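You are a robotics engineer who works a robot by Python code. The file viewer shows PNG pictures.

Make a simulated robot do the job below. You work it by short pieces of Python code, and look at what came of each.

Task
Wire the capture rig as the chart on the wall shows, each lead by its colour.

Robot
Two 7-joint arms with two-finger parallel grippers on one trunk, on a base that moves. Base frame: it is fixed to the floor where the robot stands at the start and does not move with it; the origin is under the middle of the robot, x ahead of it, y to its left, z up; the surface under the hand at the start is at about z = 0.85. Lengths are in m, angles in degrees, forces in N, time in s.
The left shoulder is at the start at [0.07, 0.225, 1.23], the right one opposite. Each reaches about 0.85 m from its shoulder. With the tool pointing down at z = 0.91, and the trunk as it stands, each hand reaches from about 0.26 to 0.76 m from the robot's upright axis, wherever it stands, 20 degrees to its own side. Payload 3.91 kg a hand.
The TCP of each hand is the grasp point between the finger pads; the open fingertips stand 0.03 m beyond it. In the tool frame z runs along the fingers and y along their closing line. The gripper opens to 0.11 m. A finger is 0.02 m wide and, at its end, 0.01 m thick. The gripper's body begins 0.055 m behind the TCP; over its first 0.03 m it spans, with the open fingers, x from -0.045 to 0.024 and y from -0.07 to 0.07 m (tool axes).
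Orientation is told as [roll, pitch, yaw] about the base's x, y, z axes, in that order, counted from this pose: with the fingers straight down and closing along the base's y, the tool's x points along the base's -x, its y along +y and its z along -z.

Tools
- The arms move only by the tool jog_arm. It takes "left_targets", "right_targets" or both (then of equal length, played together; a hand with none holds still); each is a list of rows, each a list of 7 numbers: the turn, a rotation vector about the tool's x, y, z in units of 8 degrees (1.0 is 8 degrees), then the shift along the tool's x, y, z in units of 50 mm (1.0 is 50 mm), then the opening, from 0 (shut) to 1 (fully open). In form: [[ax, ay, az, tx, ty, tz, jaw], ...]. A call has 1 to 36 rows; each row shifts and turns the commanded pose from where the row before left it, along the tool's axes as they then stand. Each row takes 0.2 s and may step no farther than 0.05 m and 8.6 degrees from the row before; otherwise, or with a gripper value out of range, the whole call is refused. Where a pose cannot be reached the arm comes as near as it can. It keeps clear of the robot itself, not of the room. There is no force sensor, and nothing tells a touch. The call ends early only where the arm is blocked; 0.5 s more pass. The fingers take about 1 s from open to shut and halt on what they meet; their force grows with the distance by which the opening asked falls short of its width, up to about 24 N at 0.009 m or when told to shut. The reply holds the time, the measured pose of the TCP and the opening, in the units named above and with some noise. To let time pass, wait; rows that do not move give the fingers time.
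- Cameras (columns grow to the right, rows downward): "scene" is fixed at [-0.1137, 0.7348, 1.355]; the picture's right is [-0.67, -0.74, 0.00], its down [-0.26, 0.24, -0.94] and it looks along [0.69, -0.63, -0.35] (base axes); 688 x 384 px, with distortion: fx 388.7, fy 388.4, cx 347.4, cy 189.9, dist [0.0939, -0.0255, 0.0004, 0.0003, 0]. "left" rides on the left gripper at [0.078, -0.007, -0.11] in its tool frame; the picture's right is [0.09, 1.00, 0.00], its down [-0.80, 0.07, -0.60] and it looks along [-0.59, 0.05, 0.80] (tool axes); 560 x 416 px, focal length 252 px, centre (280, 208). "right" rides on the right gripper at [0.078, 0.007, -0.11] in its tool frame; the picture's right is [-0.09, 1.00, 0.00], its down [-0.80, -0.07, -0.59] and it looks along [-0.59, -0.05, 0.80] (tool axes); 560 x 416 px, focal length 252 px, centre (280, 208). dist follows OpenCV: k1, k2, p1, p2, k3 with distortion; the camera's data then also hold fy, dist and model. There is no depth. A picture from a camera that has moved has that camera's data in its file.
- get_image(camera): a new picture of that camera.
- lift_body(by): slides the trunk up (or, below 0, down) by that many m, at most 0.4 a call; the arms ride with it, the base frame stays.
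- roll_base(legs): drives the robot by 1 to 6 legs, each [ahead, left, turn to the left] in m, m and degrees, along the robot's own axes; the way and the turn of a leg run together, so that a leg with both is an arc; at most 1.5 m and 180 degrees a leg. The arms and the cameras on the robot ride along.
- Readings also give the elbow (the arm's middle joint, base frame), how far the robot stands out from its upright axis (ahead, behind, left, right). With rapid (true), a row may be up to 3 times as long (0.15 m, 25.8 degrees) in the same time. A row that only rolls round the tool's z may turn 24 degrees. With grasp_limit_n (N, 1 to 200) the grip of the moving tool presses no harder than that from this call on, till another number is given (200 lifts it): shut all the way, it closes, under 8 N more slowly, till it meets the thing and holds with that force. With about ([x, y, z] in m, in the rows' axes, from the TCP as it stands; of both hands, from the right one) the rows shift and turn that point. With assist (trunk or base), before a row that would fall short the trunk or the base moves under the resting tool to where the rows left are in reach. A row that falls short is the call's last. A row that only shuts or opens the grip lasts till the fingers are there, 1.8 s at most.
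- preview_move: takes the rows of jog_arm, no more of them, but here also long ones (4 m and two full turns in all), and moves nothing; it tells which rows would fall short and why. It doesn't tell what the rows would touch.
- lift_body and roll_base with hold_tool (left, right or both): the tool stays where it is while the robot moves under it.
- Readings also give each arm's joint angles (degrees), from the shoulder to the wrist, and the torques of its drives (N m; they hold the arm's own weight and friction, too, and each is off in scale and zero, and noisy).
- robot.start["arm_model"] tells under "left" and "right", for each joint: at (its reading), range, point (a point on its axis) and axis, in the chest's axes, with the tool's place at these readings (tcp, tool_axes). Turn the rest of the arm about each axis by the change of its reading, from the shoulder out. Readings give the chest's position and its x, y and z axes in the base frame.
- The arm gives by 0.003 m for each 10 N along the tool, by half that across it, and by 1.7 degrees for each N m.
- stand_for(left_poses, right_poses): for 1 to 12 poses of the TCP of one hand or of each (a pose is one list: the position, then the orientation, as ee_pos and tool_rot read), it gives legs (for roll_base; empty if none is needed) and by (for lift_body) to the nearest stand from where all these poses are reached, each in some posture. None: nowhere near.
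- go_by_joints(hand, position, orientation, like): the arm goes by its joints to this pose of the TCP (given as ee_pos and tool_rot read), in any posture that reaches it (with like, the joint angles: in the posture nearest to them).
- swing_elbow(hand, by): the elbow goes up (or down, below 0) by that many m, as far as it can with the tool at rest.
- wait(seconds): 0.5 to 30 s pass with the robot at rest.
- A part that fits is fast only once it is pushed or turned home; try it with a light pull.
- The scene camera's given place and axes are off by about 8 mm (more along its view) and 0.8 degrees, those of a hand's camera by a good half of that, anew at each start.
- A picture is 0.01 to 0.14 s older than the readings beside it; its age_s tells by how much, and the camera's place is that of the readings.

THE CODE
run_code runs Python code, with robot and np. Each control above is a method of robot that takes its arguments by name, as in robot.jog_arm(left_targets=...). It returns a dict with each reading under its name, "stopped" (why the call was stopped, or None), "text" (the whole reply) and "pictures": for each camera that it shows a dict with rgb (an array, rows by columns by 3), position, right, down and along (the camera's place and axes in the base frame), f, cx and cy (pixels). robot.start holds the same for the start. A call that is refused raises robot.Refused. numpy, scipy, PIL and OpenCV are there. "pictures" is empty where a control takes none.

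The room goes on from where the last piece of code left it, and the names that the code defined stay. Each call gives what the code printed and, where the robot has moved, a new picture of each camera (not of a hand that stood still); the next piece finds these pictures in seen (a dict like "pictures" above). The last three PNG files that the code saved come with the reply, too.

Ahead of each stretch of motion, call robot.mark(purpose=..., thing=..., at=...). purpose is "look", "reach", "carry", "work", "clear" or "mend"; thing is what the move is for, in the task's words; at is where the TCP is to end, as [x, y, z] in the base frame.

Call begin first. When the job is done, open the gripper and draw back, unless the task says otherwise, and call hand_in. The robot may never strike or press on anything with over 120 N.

Request:
begin()

```text
The code runs in /workdir/runs/start0.
clock: 0.0
left_ee_pos: [0.4888, 0.1515, 1.2294]
left_tool_rot: [0.0, 0.1, -0.1]
left_grip_width: 0.1099
left_joint angles: [148.4, 20.2, -128.2, 87.9, -83.8, 53.2, 141.5]
left_joint torques: [14.09, -0.11, 4.76, -6.46, 0.04, 0.07, 0.12]
left_elbow: [0.2319, 0.3151, 1.4672]
right_ee_pos: [0.5336, -0.2271, 1.1748]
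right_tool_rot: [0.0, 0.0, 0.0]
right_grip_width: 0.11
right_joint angles: [139.5, 27.4, -131.2, 82.6, -83.8, 43.5, 131.6]
right_joint torques: [11.81, -2.5, 7.83, -5.11, -0.14, -0.05, 0.23]
right_elbow: [0.258, -0.3501, 1.4283]
trunk travel left (down, up): [-0.725, 0.215]
robot x, y, heading: [-0.0032, 0.0009, -0.0]
stands out: [0.586, 0.265, 0.392, 0.431]
chest position: [0.0048, 0.0001, 1.2296]
chest axes: [[1.0, 0.0, -0.0043], [0.0, 1.0, 0.0003], [0.0043, -0.0003, 1.0]]
at 0 s; pictures: scene, right, left
```

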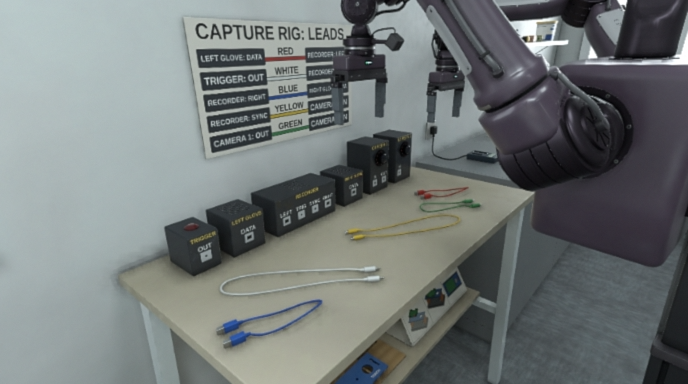

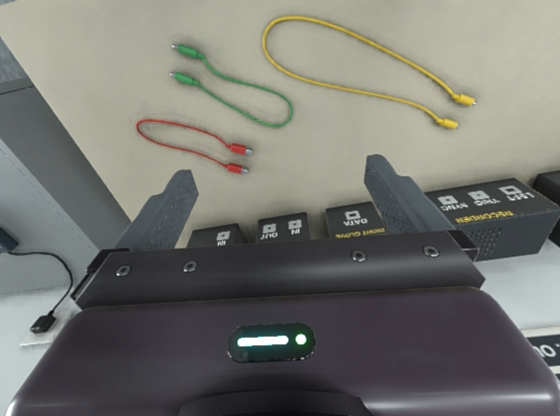

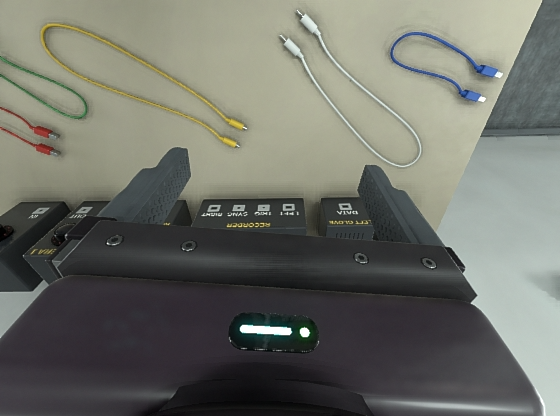

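```python
import cv2, numpy as np
from PIL import Image
print(robot.start.keys())
for k,v in robot.start.items():
    if k not in('pictures','text'): print(k,v)
P=robot.start['pictures']
for c in P:
    print(c,{k:v for k,v in P[c].items() if k!='rgb'})
def save(name,rgb,box=None,s=3):
    if box: rgb=rgb[box[1]:box[3],box[0]:box[2]]
    Image.fromarray(cv2.resize(np.ascontiguousarray(rgb),None,fx=s,fy=s,interpolation=cv2.INTER_CUBIC)).save(name)
save('a.png',P['scene']['rgb'],(170,0,400,170),5)
save('b.png',P['scene']['rgb'],(150,110,490,360),4)
```

```text
dict_keys(['stopped', 'text', 'clock', 'left_ee_pos', 'left_tool_rot', 'left_grip_width', 'left_joint angles', 'left_joint torques', 'left_elbow', 'right_ee_pos', 'right_tool_rot', 'right_grip_width', 'right_joint angles', 'right_joint torques', 'right_elbow', 'trunk travel left (down, up)', 'robot x, y, heading', 'stands out', 'chest position', 'chest axes', 'pictures', 'arm_model'])
stopped None
clock 0.0
left_ee_pos [0.4888, 0.1515, 1.2294]
left_tool_rot [0.0, 0.1, -0.1]
left_grip_width 0.1099
left_joint angles [148.4, 20.2, -128.2, 87.9, -83.8, 53.2, 141.5]
left_joint torques [14.09, -0.11, 4.76, -6.46, 0.04, 0.07, 0.12]
left_elbow [0.2319, 0.3151, 1.4672]
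right_ee_pos [0.5336, -0.2271, 1.1748]
right_tool_rot [0.0, 0.0, 0.0]
right_grip_width 0.11
right_joint angles [139.5, 27.4, -131.2, 82.6, -83.8, 43.5, 131.6]
right_joint torques [11.81, -2.5, 7.83, -5.11, -0.14, -0.05, 0.23]
right_elbow [0.258, -0.3501, 1.4283]
trunk travel left (down, up) [-0.725, 0.215]
robot x, y, heading [-0.0032, 0.0009, -0.0]
stands out [0.586, 0.265, 0.392, 0.431]
chest position [0.0048, 0.0001, 1.2296]
chest axes [[1.0, 0.0, -0.0043], [0.0, 1.0, 0.0003], [0.0043, -0.0003, 1.0]]
arm_model {'left': {'at': [148.41, 20.21, -128.2, 87.87, -83.77, 53.19, 141.52], 'range': [[-66.0, 170.0], [-23.0, 147.0], [-147.0, 147.0], [2.0, 144.0], [-84.0, 84.0], [-115.0, 115.0], [-172.0, 172.0]], 'point': [[0.0648, 0.1554, 0.0004], [0.0648, 0.2254, 0.0004], [0.1087, 0.2565, 0.0725], [0.2246, 0.3143, 0.239], [0.4297, 0.1154, 0.2381], [0.477, 0.1528, 0.1935], [0.4774, 0.1528, 0.1385]], 'axis': [[0.0, -1.0, 0.0003], [-0.854, 0.0002, 0.5202], [-0.4882, -0.3457, -0.8014], [0.5601, 0.5801, -0.5914], [-0.4629, -0.3729, -0.8041], [-0.6222, 0.7829, -0.0048], [-0.0076, 0.0002, 1.0]], 'slides': [False, False, False, False, False, False, False], 'tcp': [0.4784, 0.1527, 0.0035], 'tool_axes': [[-1.0, 0.0, -0.0076], [0.0, 1.0, -0.0002], [0.0076, -0.0002, -1.0]]}, 'right': {'at': [139.49, 27.4, -131.15, 82.63, -83.76, 43.54, 131.58], 'range': [[-66.0, 170.0], [-23.0, 147.0], [-147.0, 147.0], [2.0, 144.0], [-84.0, 84.0], [-115.0, 115.0], [-172.0, 172.0]], 'point': [[0.0648, -0.1546, 0.0005], [0.0648, -0.2246, 0.0005], [0.1164, -0.266, 0.0615], [0.2514, -0.3492, 0.2006], [0.4871, -0.188, 0.1937], [0.5219, -0.2266, 0.1396], [0.5223, -0.2266, 0.0846]], 'axis': [[0.0, -1.0, 0.0003], [0.7631, -0.0002, -0.6463], [0.5738, -0.46, 0.6776], [-0.3789, 0.5845, 0.7175], [0.4759, -0.5419, 0.6927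], [0.7479, 0.6638, 0.0055], [0.0077, -0.0004, -1.0]], 'slides': [False, False, False, False, False, False, False], 'tcp': [0.5233, -0.2267, -0.0504], 'tool_axes': [[-1.0, -0.0002, -0.0077], [-0.0002, 1.0, -0.0004], [0.0077, -0.0004, -1.0]]}}
scene {'position': array([-0.1137,  0.7348,  1.355 ]), 'right': array([-0.6723, -0.7403,  0.    ]), 'down': array([-0.2621,  0.238 , -0.9352]), 'along': array([ 0.6923, -0.6288, -0.354 ]), 'f': 388.7, 'cx': 347.4, 'cy': 189.9, 'fy': 388.4, 'dist': array([ 0.0939, -0.0255,  0.0004,  0.0003,  0.    ]), 'model': 'radial', 'age_s': 0.095}
right {'position': array([ 0.4574, -0.2211,  1.2839]), 'right': array([ 8.660e-02,  9.962e-01, -9.000e-04]), 'down': array([ 0.8026, -0.0692,  0.5925]), 'along': array([ 0.5903, -0.052 , -0.8056]), 'f': 251.7, 'cx': 280.0, 'cy': 208.0, 'age_s': 0.048}
left {'position': array([0.4095, 0.1444, 1.3389]), 'right': array([-0.0876,  0.9961,  0.0013]), 'down': array([0.8017, 0.0697, 0.5938]), 'along': array([ 0.5914,  0.053 , -0.8046]), 'f': 251.7, 'cx': 280.0, 'cy': 208.0, 'age_s': 0.033}
at 0 s; pictures: a.png, b.png
```

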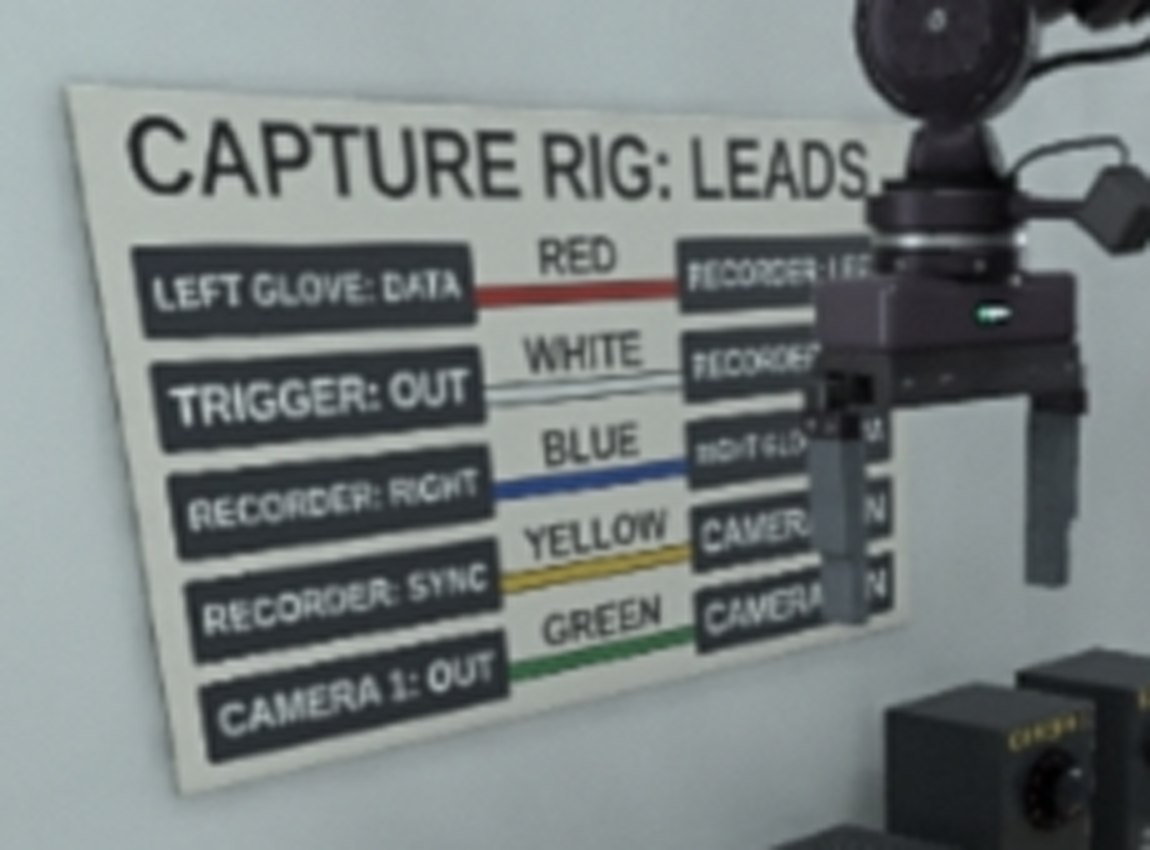

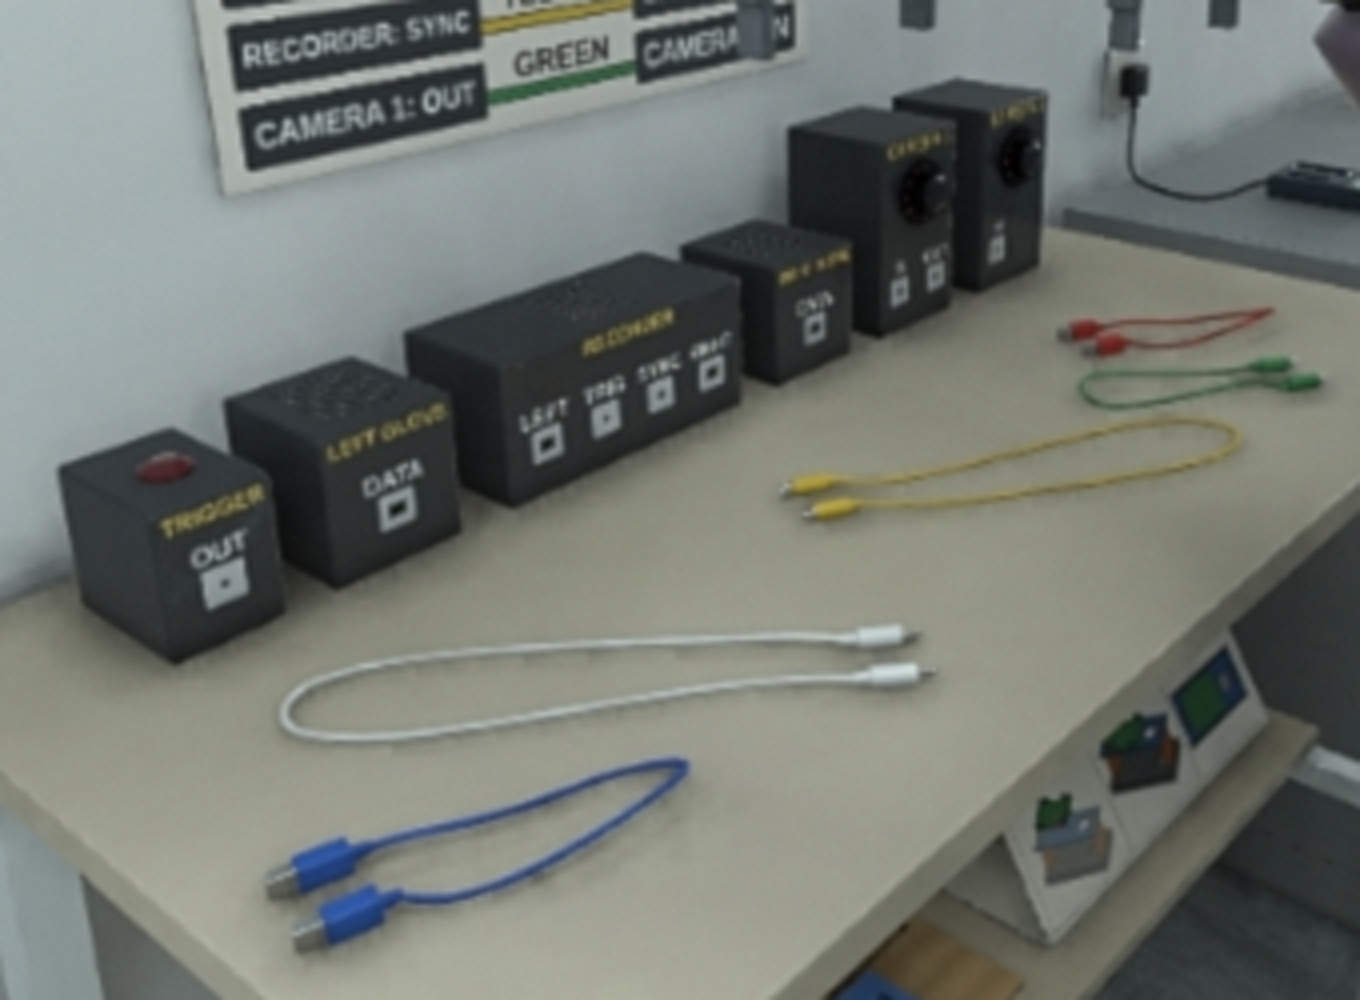

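```python
save('a.png',P['left']['rgb'][::-1,::-1],None,3)
save('b.png',P['right']['rgb'][::-1,::-1],None,3)
```

```text
at 0 s; pictures: a.png, b.png
```

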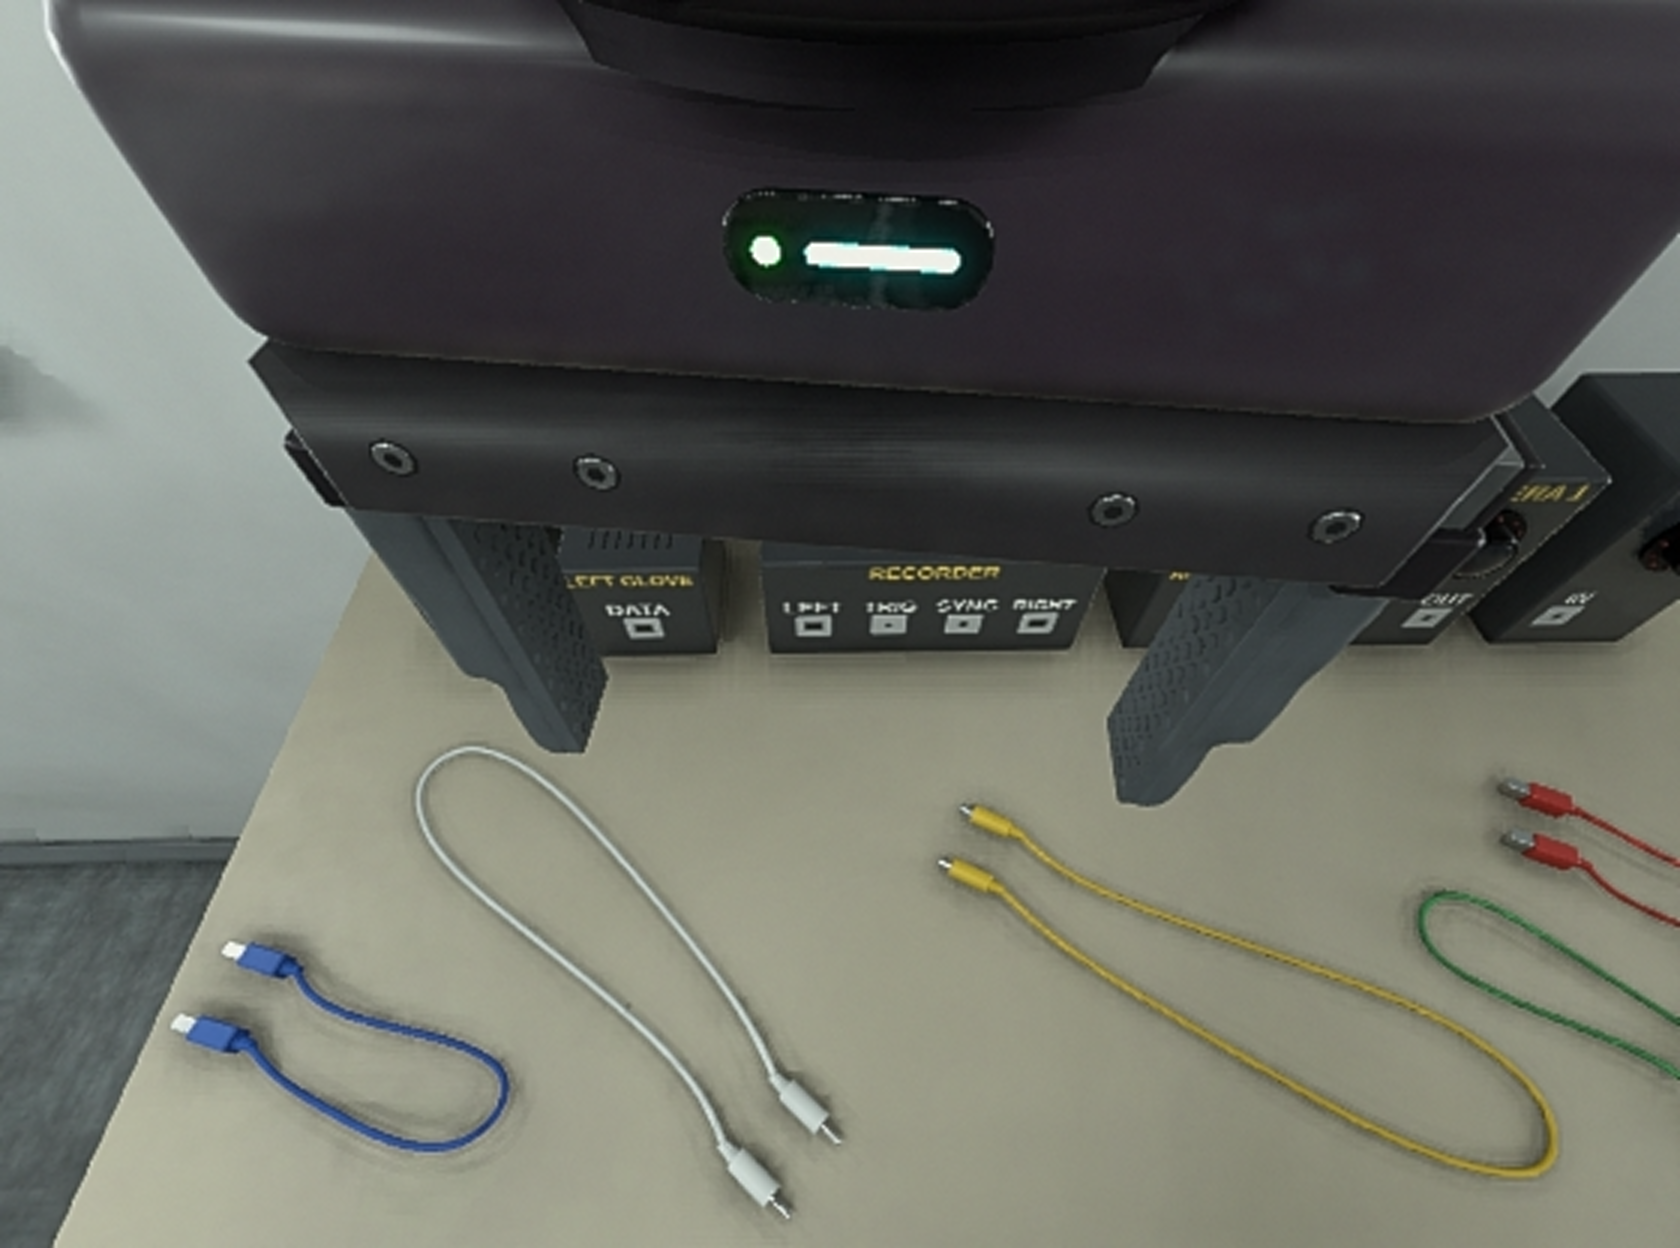

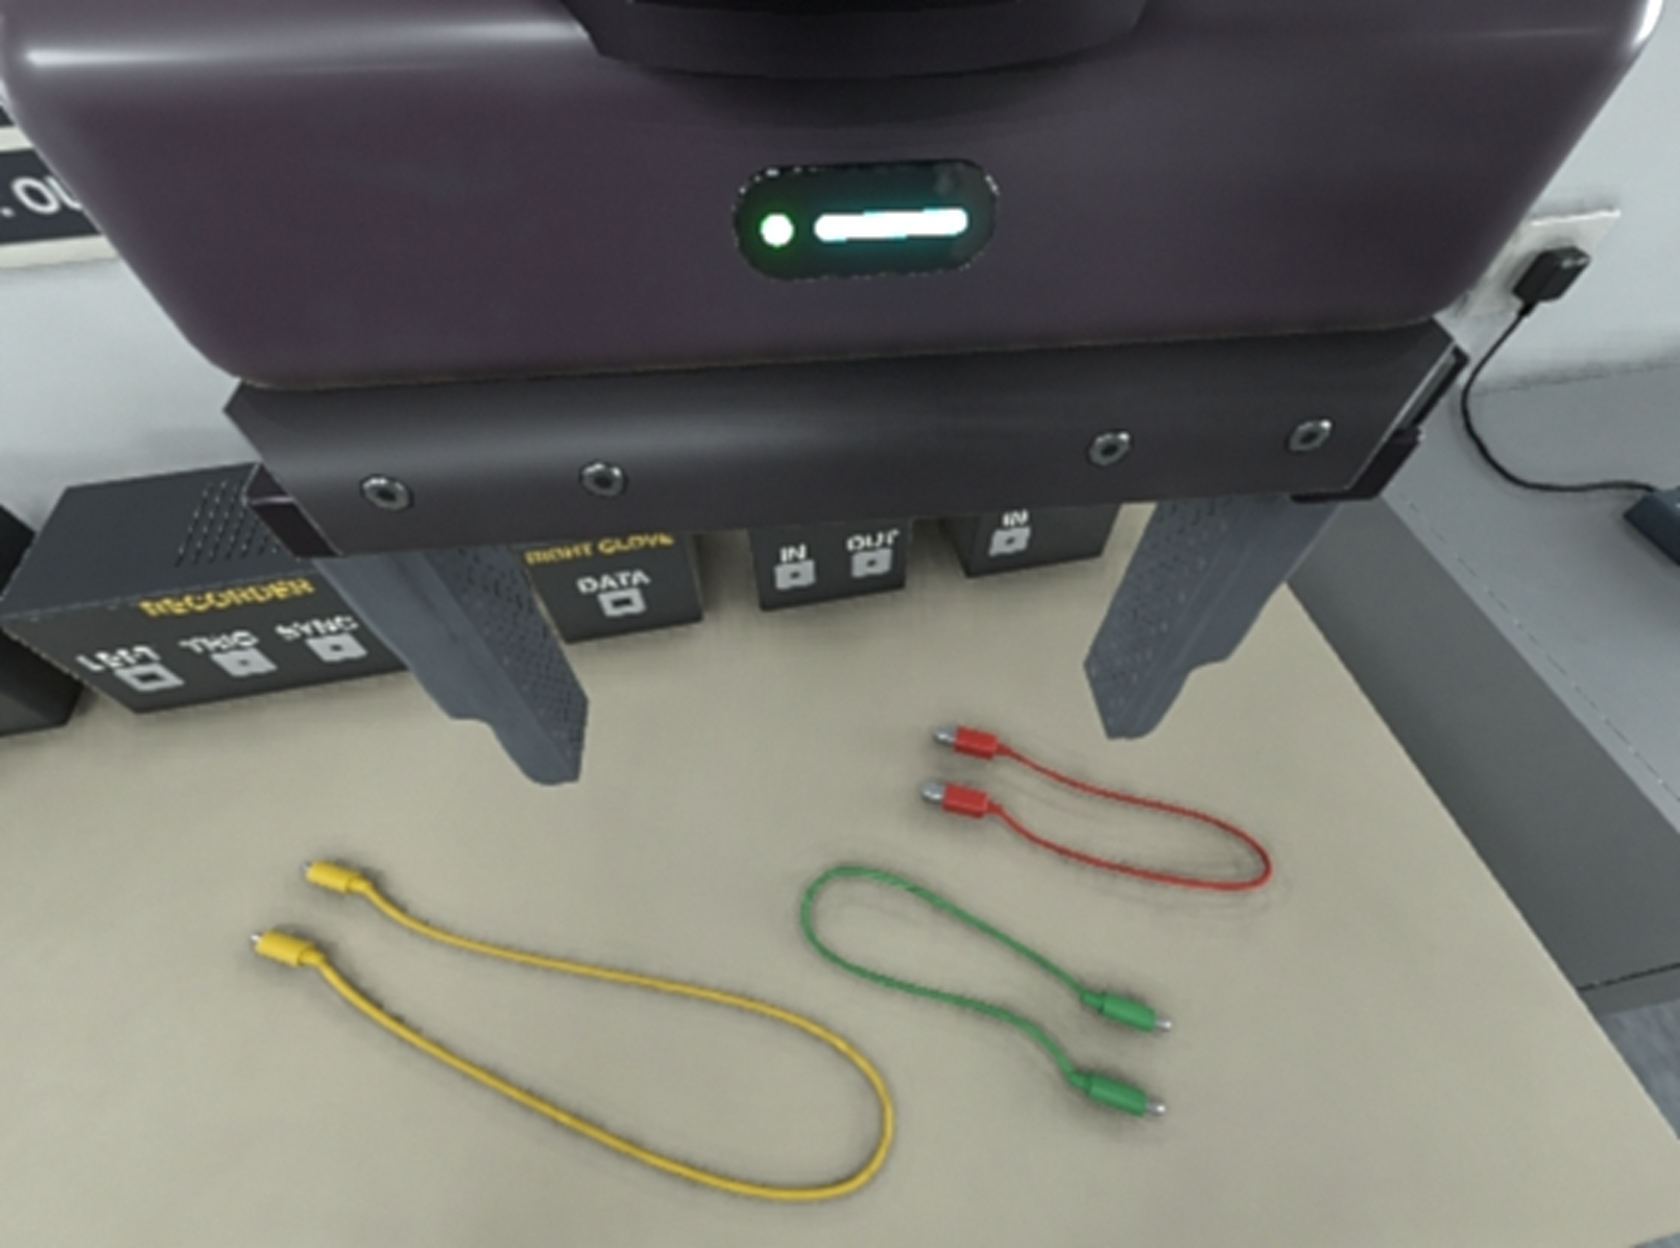

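```python
from scipy.spatial.transform import Rotation as Rot
from scipy.optimize import least_squares
def ray(p,u,v):
    if 'dist' in p:
        K=np.array([[p['f'],0,p['cx']],[0,p['fy'],p['cy']],[0,0,1]])
        x,y=cv2.undistortPoints(np.array([[[u,v]]],float),K,np.array(p['dist'])).ravel()
    else: x,y=(u-p['cx'])/p['f'],(v-p['cy'])/p['f']
    d=np.array(p['along'])+x*np.array(p['right'])+y*np.array(p['down'])
    return np.array(p['position']),d/np.linalg.norm(d)
def proj(p,X):
    d=np.asarray(X,float)-p['position']; z=d@p['along']; x=d@p['right']/z; y=d@p['down']/z
    if 'dist' in p:
        k1,k2,p1,p2,k3=p['dist']; r=x*x+y*y; g=1+k1*r+k2*r*r+k3*r**3
        x,y=x*g+2*p1*x*y+p2*(r+2*x*x), y*g+p1*(r+2*y*y)+2*p2*x*y
    return np.array([p['cx']+p['f']*x,p['cy']+p.get('fy',p['f'])*y]).T
def onpl(p,u,v,val,ax=2):
    o,d=ray(p,u,v); return o+d*(val-o[ax])/d[ax]
def tri(obs):
    A=np.zeros((3,3));b=np.zeros(3)
    for p,u,v in obs:
        o,d=ray(p,u,v);M=np.eye(3)-np.outer(d,d);A+=M;b+=M@o
    X=np.linalg.solve(A,b)
    return X,[np.round(proj(p,X)-[u,v],1) for p,u,v in obs]
np.set_printoptions(precision=4,suppress=True,linewidth=160)
fl=lambda x,y:(559-((x+.5)/3-.5),415-((y+.5)/3-.5))
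sc=lambda x,y:(150+(x+.5)/4-.5,110+(y+.5)/4-.5)
S,L,R=P['scene'],P['left'],P['right']
pts={'trig_out':dict(s=(225,583)),
'lg':dict(s=(398,510),l=(644,628)),
'rl':dict(s=(547,443),l=(814,626),r=(150,678)),
'rt':dict(s=(606,418),l=(888,624),r=(243,663)),
'rs':dict(s=(660,395),l=(963,624),r=(337,648)),
'rr':dict(s=(711,373),l=(1037,623)),
'rg':dict(s=(815,328),r=(623,602)),
'c1i':dict(s=(900,291),r=(795,575)),
'c1o':dict(s=(936,275),r=(871,562),l=(1425,617)),
'c2i':dict(s=(997,249),r=(1010,541),l=(1556,615)),
'y1':dict(s=(815,484),l=(992,821),r=(333,876)),
'y2':dict(s=(834,509),l=(968,874),r=(285,947)),
'w1':dict(s=(881,636),l=(802,1105)),
'w2':dict(s=(893,674),l=(754,1176)),
'b1':dict(s=(322,865),l=(263,960)),
'b2':dict(s=(352,914),l=(215,1033)),
'r1':dict(s=(1084,329),l=(1548,800),r=(976,742)),
'r2':dict(s=(1111,345),l=(1555,852),r=(966,800)),
'g1':dict(s=(1274,366),r=(1127,1012)),
'g2':dict(s=(1303,382),r=(1117,1093)),
}
for k,o in pts.items():
    obs=[]
    if 's' in o: obs.append((S,*sc(*o['s'])))
    if 'l' in o: obs.append((L,*fl(*o['l'])))
    if 'r' in o: obs.append((R,*fl(*o['r'])))
    if len(obs)>1: print(k,*tri(obs))
    if len(obs)==3: print('     LR',*tri(obs[1:]))
```

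```text
lg [0.7247 0.317  0.8841] [array([-0.3, -0.3]), array([-0.2, -0.4])]
rl [0.7447 0.1894 0.8808] [array([-0.1,  0.8]), array([-1.4,  1.3]), array([ 1.7, -0.9])]
     LR [0.749  0.1931 0.8734] [array([-0.1,  1. ]), array([-0.1, -1.1])]
rt [0.7505 0.1342 0.8817] [array([-0.2,  0.7]), array([-1.3,  1.2]), array([ 1.3, -0.9])]
     LR [0.7544 0.1368 0.8752] [array([-0.1,  1. ]), array([-0.1, -1.1])]
rs [0.7571 0.0782 0.8812] [array([0.1, 0.8]), array([-1.1,  1.7]), array([ 1.1, -1.1])]
     LR [0.7602 0.0797 0.8754] [array([-0.1,  1.3]), array([-0.1, -1.5])]
rr [0.7547 0.028  0.8878] [array([0.6, 0.2]), array([0.5, 0.7])]
rg [ 0.7798 -0.1046  0.8844] [array([0.2, 0.1]), array([0.1, 0.3])]
c1i [ 0.7921 -0.2206  0.8864] [array([0.2, 0.1]), array([0.2, 0.4])]
c1o [ 0.7943 -0.2711  0.8858] [array([0.4, 1. ]), array([-2.2,  3. ]), array([ 1.2, -1.7])]
     LR [ 0.7999 -0.2748  0.8763] [array([-0.3,  2.3]), array([-0.1, -2.5])]
c2i [ 0.8054 -0.3705  0.8861] [array([0.7, 1. ]), array([-2.3,  3.2]), array([ 1.5, -1.6])]
     LR [ 0.8115 -0.3771  0.8756] [array([-0.4,  2.4]), array([ 0. , -2.5])]
y1 [0.615  0.0542 0.8517] [array([-1.1,  0.5]), array([-2.3,  1.6]), array([ 1.6, -3. ])]
     LR [0.6191 0.0574 0.8429] [array([0., 2.]), array([ 0.1, -2.3])]
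y2 [0.5786 0.07   0.8506] [array([-1.1,  0.8]), array([-2.8,  1.8]), array([ 2.5, -3.2])]
     LR [0.5823 0.0739 0.8397] [array([0. , 2.1]), array([ 0.2, -2.5])]
w1 [0.438  0.1656 0.8583] [array([-0.9, -0.2]), array([-0.8, -1.4])]
w2 [0.4059 0.1872 0.8576] [array([-0.6, -0.1]), array([-0.5, -0.9])]
b1 [0.4821 0.4938 0.8562] [array([-1.4, -0.8]), array([-0.9, -1.5])]
b2 [0.4425 0.4993 0.8569] [array([-1.7, -0.9]), array([-0.9, -1.8])]
r1 [ 0.665  -0.3237  0.8563] [array([0.2, 1. ]), array([-2.6,  3.4]), array([ 1.3, -2.5])]
     LR [ 0.6702 -0.33    0.8428] [array([0.3, 2.8]), array([-0.4, -3. ])]
r2 [ 0.6273 -0.3109  0.8559] [array([-0. ,  0.9]), array([-2.5,  3.2]), array([ 1. , -2.8])]
     LR [ 0.6315 -0.3162  0.8436] [array([0.5, 2.8]), array([-0.5, -3. ])]
g1 [ 0.5111 -0.3741  0.8578] [array([-0.3, -0. ]), array([-0.6, -0.6])]
g2 [ 0.4766 -0.3586  0.8586] [array([-0.6, -0. ]), array([-1.1, -1.3])]
at 0 s; pictures: none, as the robot has not moved
```

```python
for n,uv in dict(backleft=(118,277),left2=(240,380),front1=(345,380),front2=(535,193),backright=(418,167)).items(): print(n,onpl(S,*uv,0.85))
# box front plane
nb=np.array([np.cos(np.radians(6.7)),np.sin(np.radians(6.7)),0]); tb=np.array([-nb[1],nb[0],0]); 
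d0=np.array([0.7798,-0.1046,0.884])@nb
def onface(p,u,v,off=0):
    o,d=ray(p,u,v); return o+d*((d0-off)-o@nb)/(d@nb)
for n,uv in dict(trigout=(225,583),trigtop=(160,520),trigbot=(176,662),rectop=(497,372),recbot=(513,506),camtop=(880,143),cambot=(881,336),camtopr=(955,119),lensbase=(918,192),lensbot=(918,224)).items(): print(n,onface(S,*sc(*uv)))
for off in (0.02,0.025,0.03,0.035): print('lensfront',off,onface(S,*sc(938,191),off))
for n,(p,a,b) in dict(b1=(L,(224,948),(298,972)),b2=(L,(173,1021),(250,1044)),w1=(L,(841,1140),(775,1077)),w2=(L,(789,1215),(727,1147)),y1=(L,(962,808),(1022,836)),y2=(L,(940,861),(1000,888)),r1=(R,(935,735),(1006,750)),r2=(R,(922,790),(998,809)),g1=(R,(1170,1026),(1088,998)),g2=(R,(1165,1109),(1075,1079))).items():
    A=onpl(p,*fl(*a),0.856);B=onpl(p,*fl(*b),0.856);print(n,A,B,np.linalg.norm(A-B).round(4),np.degrees(np.arctan2(*(A-B)[1::-1])).round(1))
save('a.png',L['rgb'],(260,0,520,120),6)
save('b.png',R['rgb'],(130,30,330,190),7)
save('c.png',S['rgb'],(320,0,480,130),8)
```

```text
backleft [0.8108 0.5958 0.85  ]
left2 [0.3587 0.5354 0.85  ]
front1 [0.2455 0.4137 0.85  ]
front2 [ 0.4066 -0.6313  0.85  ]
backright [ 0.8759 -0.577   0.85  ]
trigout [0.7166 0.4332 0.8798]
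trigtop [0.7129 0.465  0.9347]
trigbot [0.7125 0.4681 0.8434]
rectop [0.7408 0.2272 0.9496]
recbot [0.7415 0.2215 0.846 ]
camtop [ 0.7895 -0.1874  1.0289]
cambot [ 0.7904 -0.1948  0.8509]
camtopr [ 0.8022 -0.2955  1.03  ]
lensbase [ 0.7961 -0.2435  0.9736]
lensbot [ 0.7963 -0.245   0.9436]
lensfront 0.02 [ 0.7765 -0.2481  0.9777]
lensfront 0.025 [ 0.7707 -0.2417  0.9802]
lensfront 0.03 [ 0.7649 -0.2353  0.9826]
lensfront 0.035 [ 0.7592 -0.2289  0.9851]
b1 [0.4888 0.5239 0.856 ] [0.4798 0.4725 0.856 ] 0.0521 80.1
b2 [0.4487 0.5306 0.856 ] [0.4415 0.4803 0.856 ] 0.0508 81.8
w1 [0.4261 0.1449 0.856 ] [0.4515 0.1835 0.856 ] 0.0462 -123.3
w2 [0.3928 0.1683 0.856 ] [0.4179 0.2043 0.856 ] 0.0439 -124.8
y1 [0.6168 0.0795 0.856 ] [0.6008 0.0405 0.856 ] 0.0422 67.7
y2 [0.5795 0.094  0.856 ] [0.5656 0.0562 0.856 ] 0.0403 69.8
r1 [ 0.6771 -0.3023  0.856 ] [ 0.6629 -0.3448  0.856 ] 0.0449 71.5
r2 [ 0.641  -0.2884  0.856 ] [ 0.6251 -0.3316  0.856 ] 0.046 69.9
g1 [ 0.5042 -0.3938  0.856 ] [ 0.5204 -0.3562  0.856 ] 0.041 -113.2
g2 [ 0.4701 -0.3792  0.856 ] [ 0.4858 -0.3398  0.856 ] 0.0425 -111.8
at 0 s; pictures: a.png, b.png, c.png
```

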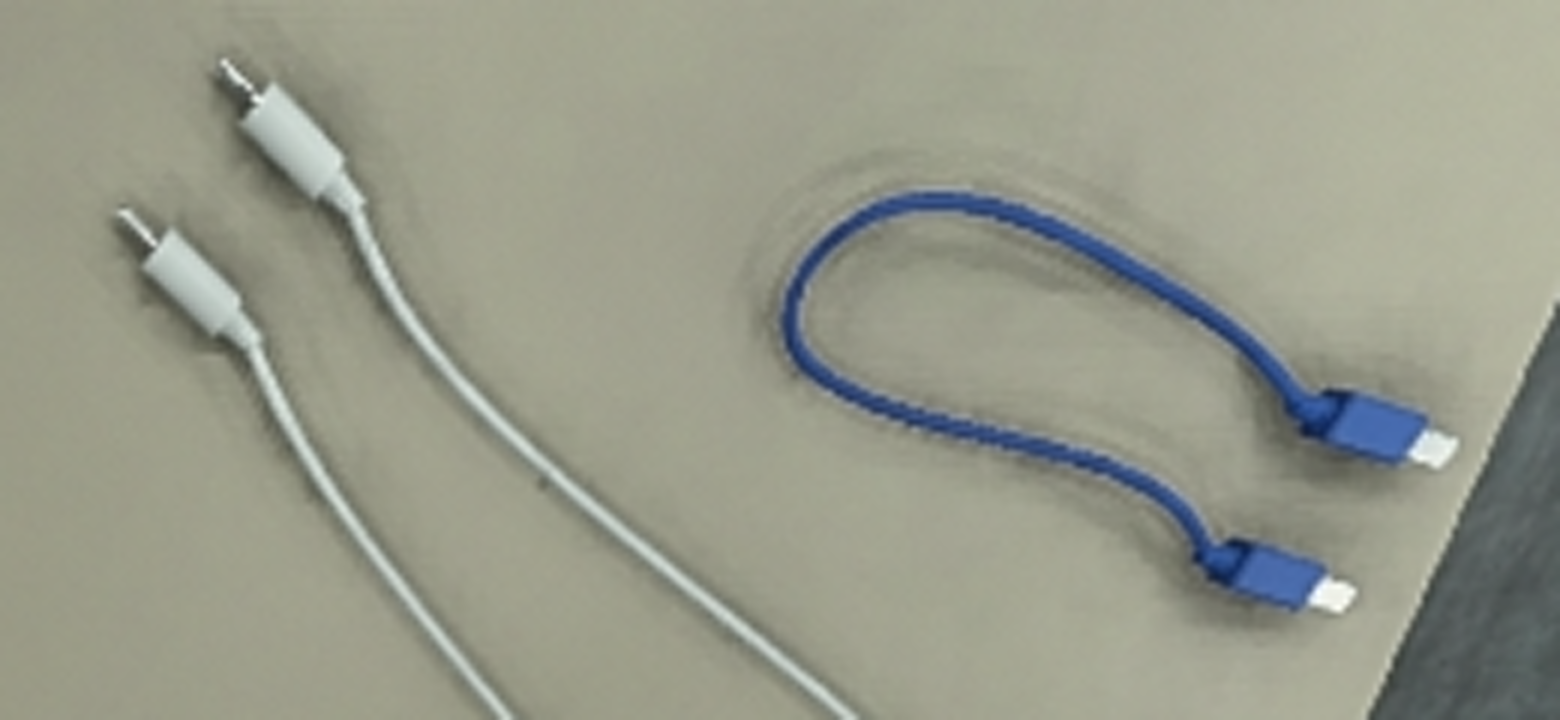

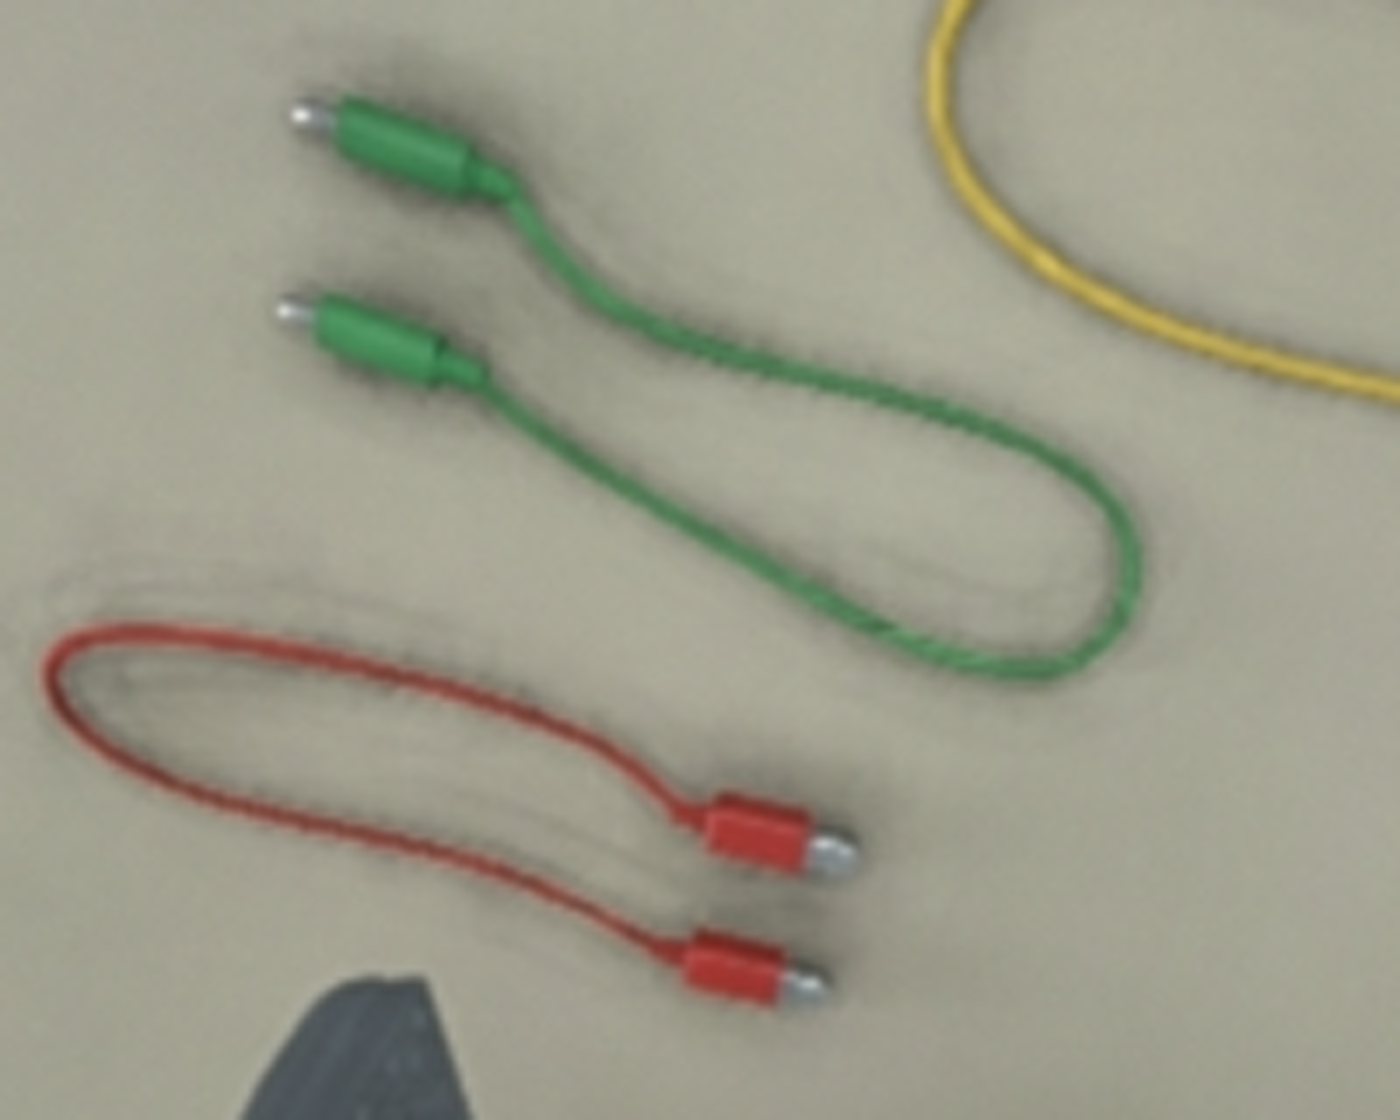

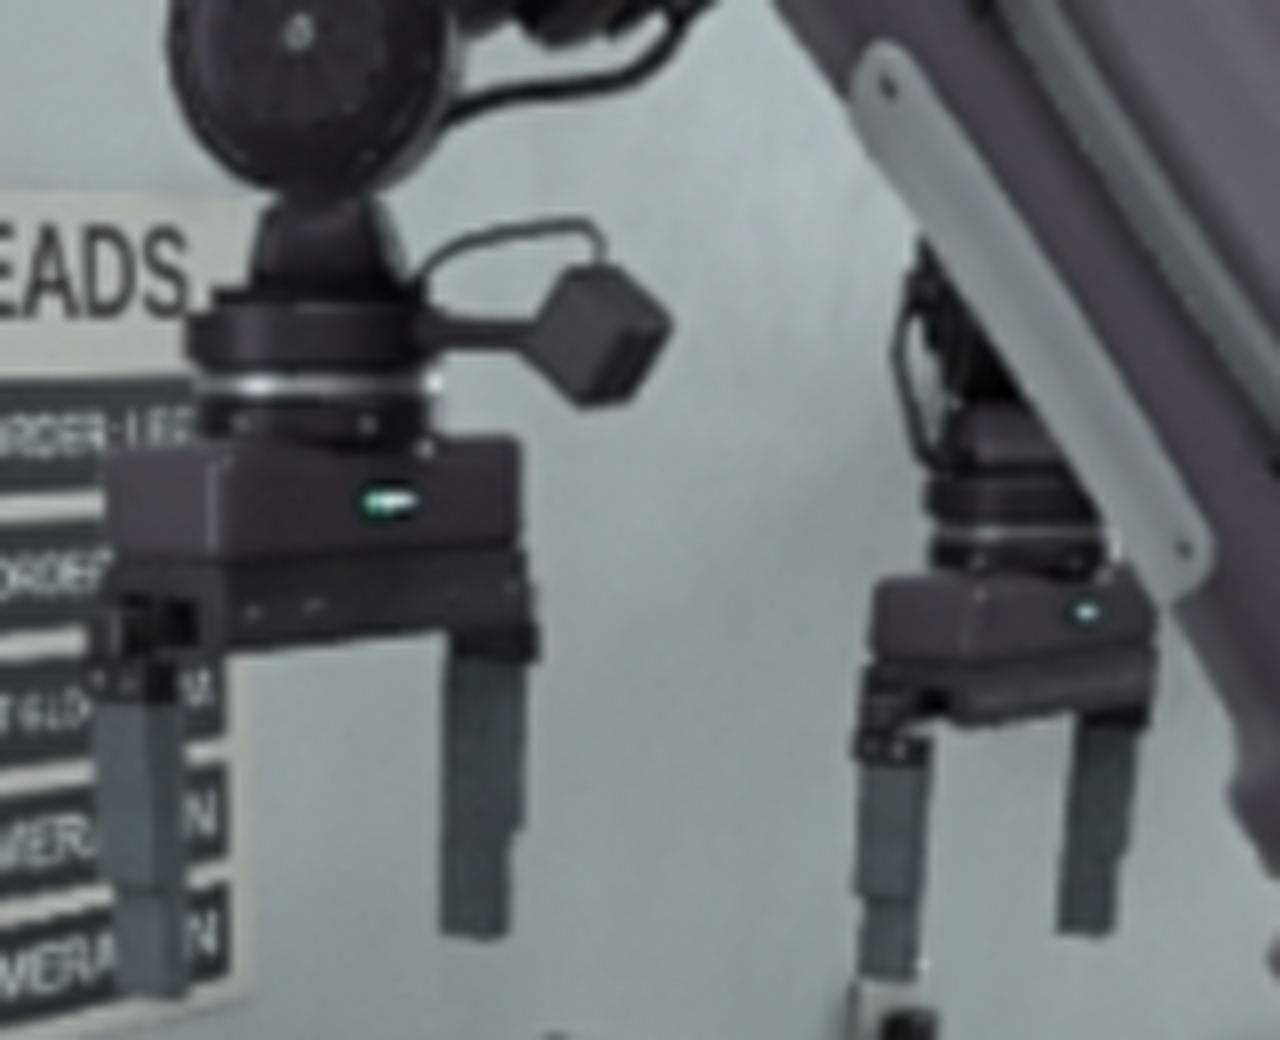

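```python
R0=np.diag([-1.,1,-1])
def RM(rpy): return Rot.from_euler('xyz',rpy,degrees=True).as_matrix()@R0
def RPY(M): return Rot.from_matrix(M@R0).as_euler('xyz',degrees=True)
AM=robot.start['arm_model']
def fk(h,q,full=False):
    m=AM[h]; Rr=np.eye(3); t=np.zeros(3); ps=[];ax=[]
    for i in range(7):
        a=np.array(m['axis'][i]);a=a/np.linalg.norm(a);p=np.array(m['point'][i])
        ps.append(Rr@p+t);ax.append(Rr@a)
        Q=Rot.from_rotvec(a*np.radians(q[i]-m['at'][i])).as_matrix()
        t=Rr@(p-Q@p)+t; Rr=Rr@Q
    X=Rr@np.array(m['tcp'])+t; M=Rr@np.array(m['tool_axes']).T
    return (X,M,np.array(ps),np.array(ax)) if full else (X,M)
def ik(h,X,M,q0,chest,iters=60,center=0.3):
    rg=np.array(AM[h]['range']);q=np.array(q0,float);mid=rg.mean(1);hw=(rg[:,1]-rg[:,0])/2
    X=np.asarray(X)-chest
    for it in range(iters):
        x,m,ps,ax=fk(h,q,True)
        e=np.r_[X-x,0.2*Rot.from_matrix(M@m.T).as_rotvec()]
        J=np.vstack([np.cross(ax,x-ps).T,0.2*ax.T])
        free=np.ones(7,bool)
        for _ in range(3):
            Jf=J*free
            Ji=Jf.T@np.linalg.inv(Jf@Jf.T+1e-4*np.eye(6))
            g=-center*((q-mid)/hw)**5*(it<iters-15)
            dq=np.degrees(Ji@e+(np.eye(7)-Ji@Jf)@(g*free))
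            bad=((q+dq<rg[:,0])&(q<=rg[:,0]+1e-6))|((q+dq>rg[:,1])&(q>=rg[:,1]-1e-6))
            if not (bad&free).any():break
            free&=~bad
        dq*=min(1,12/max(abs(dq).max(),1e-9)); q=np.clip(q+dq,rg[:,0],rg[:,1])
    x,m,ps,ax=fk(h,q,True)
    err=np.linalg.norm(X-x)+0.2*np.linalg.norm(Rot.from_matrix(M@m.T).as_rotvec())
    return q,err,np.min(hw-abs(q-mid)),ps[3]+chest
def tcp_for(G,yaw,tilt,gz=0.025):
    M=RM([0,-tilt,yaw]); return np.asarray(G)-M[:,2]*gz,M
cand={'r1':((0.667,-0.33,0.856),71),'r2':((0.63,-0.318,0.856),70),'b1':((0.482,0.49,0.856),80),'b2':((0.443,0.497,0.856),81),
'w1':((0.44,0.168,0.856),-124),'w2':((0.408,0.19,0.856),-124),'y1':((0.608,0.054,0.856),68),'y2':((0.57,0.07,0.856),69),'g1':((0.513,-0.372,0.856),-113),'g2':((0.478,-0.356,0.856),-112)}
SK={'to':(0.7166,0.433),'lg':(0.728,0.317),'rl':(0.745,0.19),'rt':(0.751,0.134),'rs':(0.757,0.078),'rr':(0.763,0.023),'rg':(0.78,-0.105),'c1i':(0.792,-0.22),'c1o':(0.797,-0.271),'c2i':(0.808,-0.371)}
for k,(x,y) in SK.items(): cand[k]=(np.array([x,y,0.884])-0.02*nb,6.7)
import time
t0=time.time()
for cz in (1.23,1.11):
  print('chest',cz)
  for k,(G,yaw) in cand.items():
    s=k.ljust(4)
    for h in('left','right'):
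        for tilt in (20,30,40):
            q,e,mg,el=ik(h,*tcp_for(G,yaw,tilt),AM[h]['at'],np.array([0.005,0,cz]))
            s+=f' {h[0]}{tilt}:'+(f'ok{mg:3.0f}  ' if e<0.001 else f'X{e*1000:4.0f}  ')
    print(s)
print(time.time()-t0)
```

```text
chest 1.23
r1   l20:X 263   l30:X 279   l40:X 299   r20:ok 23   r30:ok 24   r40:ok 24  
r2   l20:X 233   l30:X 250   l40:X 269   r20:ok 20   r30:ok 24   r40:ok 30  
b1   l20:X  34   l30:X  40   l40:X  36   r20:X 213   r30:X 178   r40:X 149  
b2   l20:X  40   l30:X  45   l40:ok 19   r20:X 209   r30:X 181   r40:X 142  
w1   l20:ok 17   l30:ok 18   l40:ok 18   r20:X  63   r30:X 244   r40:X 137  
w2   l20:ok 16   l30:ok 17   l40:ok 17   r20:X 266   r30:X 370   r40:X 149  
y1   l20:X  42   l30:X  16   l40:ok 10   r20:ok 23   r30:ok 31   r40:ok 40  
y2   l20:X  78   l30:ok  6   l40:ok  4   r20:ok 23   r30:ok 31   r40:ok 40  
g1   l20:X 138   l30:X 117   l40:X  98   r20:X 184   r30:X 201   r40:X 216  
g2   l20:X 109   l30:X  88   l40:X  65   r20:X 144   r30:X 231   r40:X 246  
to   l20:ok 21   l30:ok 31   l40:ok 45   r20:X 275   r30:X 248   r40:X 232  
lg   l20:ok 18   l30:ok 27   l40:ok 41   r20:X 194   r30:X 155   r40:X 128  
rl   l20:ok 17   l30:ok 25   l40:ok 39   r20:X 123   r30:X  59   r40:X  31  
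rt   l20:ok 18   l30:ok 26   l40:ok 41   r20:X  71   r30:X  21   r40:ok  3  
rs   l20:ok  9   l30:ok 29   l40:ok 36   r20:X  41   r30:X  12   r40:ok 16  
rr   l20:X  20   l30:ok 19   l40:ok 27   r20:X  23   r30:ok 15   r40:ok 25  
rg   l20:X  91   l30:X  72   l40:X  24   r20:ok  0   r30:ok 31   r40:ok 42  
c1i  l20:X 191   l30:X 135   l40:X 120   r20:ok  1   r30:ok 31   r40:ok 43  
c1o  l20:X 208   l30:X 179   l40:X 161   r20:X   6   r30:ok 26   r40:ok 43  
c2i  l20:X 344   l30:X 288   l40:X 256   r20:X  35   r30:ok  9   r40:ok 30  
chest 1.11
r1   l20:X 266   l30:X 280   l40:X 293   r20:ok 16   r30:ok 20   r40:ok 25  
r2   l20:X 241   l30:X 253   l40:X 267   r20:ok 13   r30:ok 18   r40:ok 22  
b1   l20:X  73   l30:X  92   l40:X 100   r20:X 211   r30:X 170   r40:X 137  
b2   l20:X  79   l30:X  96   l40:X 103   r20:X 218   r30:X 175   r40:X 138  
w1   l20:ok 13   l30:ok 14   l40:ok 15   r20:X 350   r30:X 372   r40:X 286  
w2   l20:ok 10   l30:ok 11   l40:ok 12   r20:X 469   r30:X 508   r40:X 451  
y1   l20:X  32   l30:X  33   l40:X  40   r20:ok 20   r30:ok 26   r40:ok 33  
y2   l20:X 197   l30:X 173   l40:X  78   r20:ok 21   r30:ok 26   r40:ok 33  
g1   l20:X 131   l30:X 101   l40:X  75   r20:X 224   r30:X 245   r40:X 431  
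g2   l20:X 102   l30:X  67   l40:X  41   r20:X 285   r30:X 306   r40:X 316  
to   l20:ok 11   l30:ok 19   l40:ok 29   r20:X 265   r30:X 242   r40:X 220  
lg   l20:ok 11   l30:ok 16   l40:ok 24   r20:X 173   r30:X 160   r40:X 121  
rl   l20:ok  8   l30:ok 12   l40:ok 18   r20:X 101   r30:X  51   r40:X  18  
rt   l20:ok  7   l30:ok 11   l40:ok 17   r20:X  61   r30:X  39   r40:ok  7  
rs   l20:ok 11   l30:ok 11   l40:ok 19   r20:X  30   r30:X   1   r40:ok 17  
rr   l20:X  12   l30:ok 17   l40:ok 26   r20:X  16   r30:ok 15   r40:ok 26  
rg   l20:X  80   l30:X  71   l40:X   3   r20:ok  9   r30:ok 17   r40:ok 26  
c1i  l20:X 183   l30:X 136   l40:X 102   r20:ok  7   r30:ok 19   r40:ok 29  
c1o  l20:X 221   l30:X 182   l40:X 153   r20:ok  0   r30:ok 20   r40:ok 30  
c2i  l20:X 357   l30:X 294   l40:X 241   r20:X  26   r30:ok 15   r40:ok 31  
12.604531288146973
at 0 s; pictures: none, as the robot has not moved
```

```python
r=robot.get_image(camera='right'); print({k:v for k,v in r.items() if k not in('pictures',)})
for i in range(5):
    r=robot.get_image(camera='right'); p=r['pictures']['right']; print(r.get('right_ee_pos'),r.get('right_tool_rot'),p['position'],p['along'],p['right'],r.get('clock'))
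print(repr(p['position']),p['position'][0]*1e6)
```

```text
{'stopped': None, 'text': 'taken', 'taken': ''}
None None [ 0.4574 -0.2211  1.2839] [ 0.5903 -0.052  -0.8056] [ 0.0866  0.9962 -0.0009] None
None None [ 0.4574 -0.2211  1.2839] [ 0.5903 -0.052  -0.8056] [ 0.0866  0.9962 -0.0009] None
None None [ 0.4574 -0.2211  1.2839] [ 0.5903 -0.052  -0.8056] [ 0.0866  0.9962 -0.0009] None
None None [ 0.4574 -0.2211  1.2839] [ 0.5903 -0.052  -0.8056] [ 0.0866  0.9962 -0.0009] None
None None [ 0.4574 -0.2211  1.2839] [ 0.5903 -0.052  -0.8056] [ 0.0866  0.9962 -0.0009] None
array([ 0.4574, -0.2211,  1.2839]) 457400.0
at 0 s; pictures: none, as the robot has not moved
```

```python
def snap(cam,n=6):
    ps=[robot.get_image(camera=cam)['pictures'][cam] for i in range(n)]
    p=dict(ps[-1]); a=np.array([q['rgb'] for q in ps],np.float32); p['avg']=a.mean(0); p['sd']=a.std(0).mean(); p['rgb']=np.clip(p['avg']+.5,0,255).astype(np.uint8); p['cam']=cam
    return p
V={}
for c in('scene','left','right'):
    V['0'+c]=snap(c); print(c,V['0'+c]['sd'])
save('a.png',V['0left']['rgb'],(190,185,380,240),8)
save('b.png',V['0scene']['rgb'],(180,160,420,280),6)
for h in('left','right'):
    M=RM(robot.start[h+'_tool_rot']);p=V['0'+h]
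    print(M.T@(p['position']-robot.start[h+'_ee_pos']),M.T@p['right'],M.T@p['down'],M.T@p['along'])
```

```text
scene 0.67425424
left 4.0183554
right 6.1286807
[ 0.0795 -0.0072 -0.1094] [ 0.0893  0.9959 -0.0011] [-0.8005  0.0711 -0.5952] [-0.5927  0.054   0.8036]
[ 0.0762  0.006  -0.1091] [-0.0866  0.9962  0.0009] [-0.8026 -0.0692 -0.5925] [-0.5903 -0.052   0.8056]
at 0 s; pictures: a.png, b.png
```

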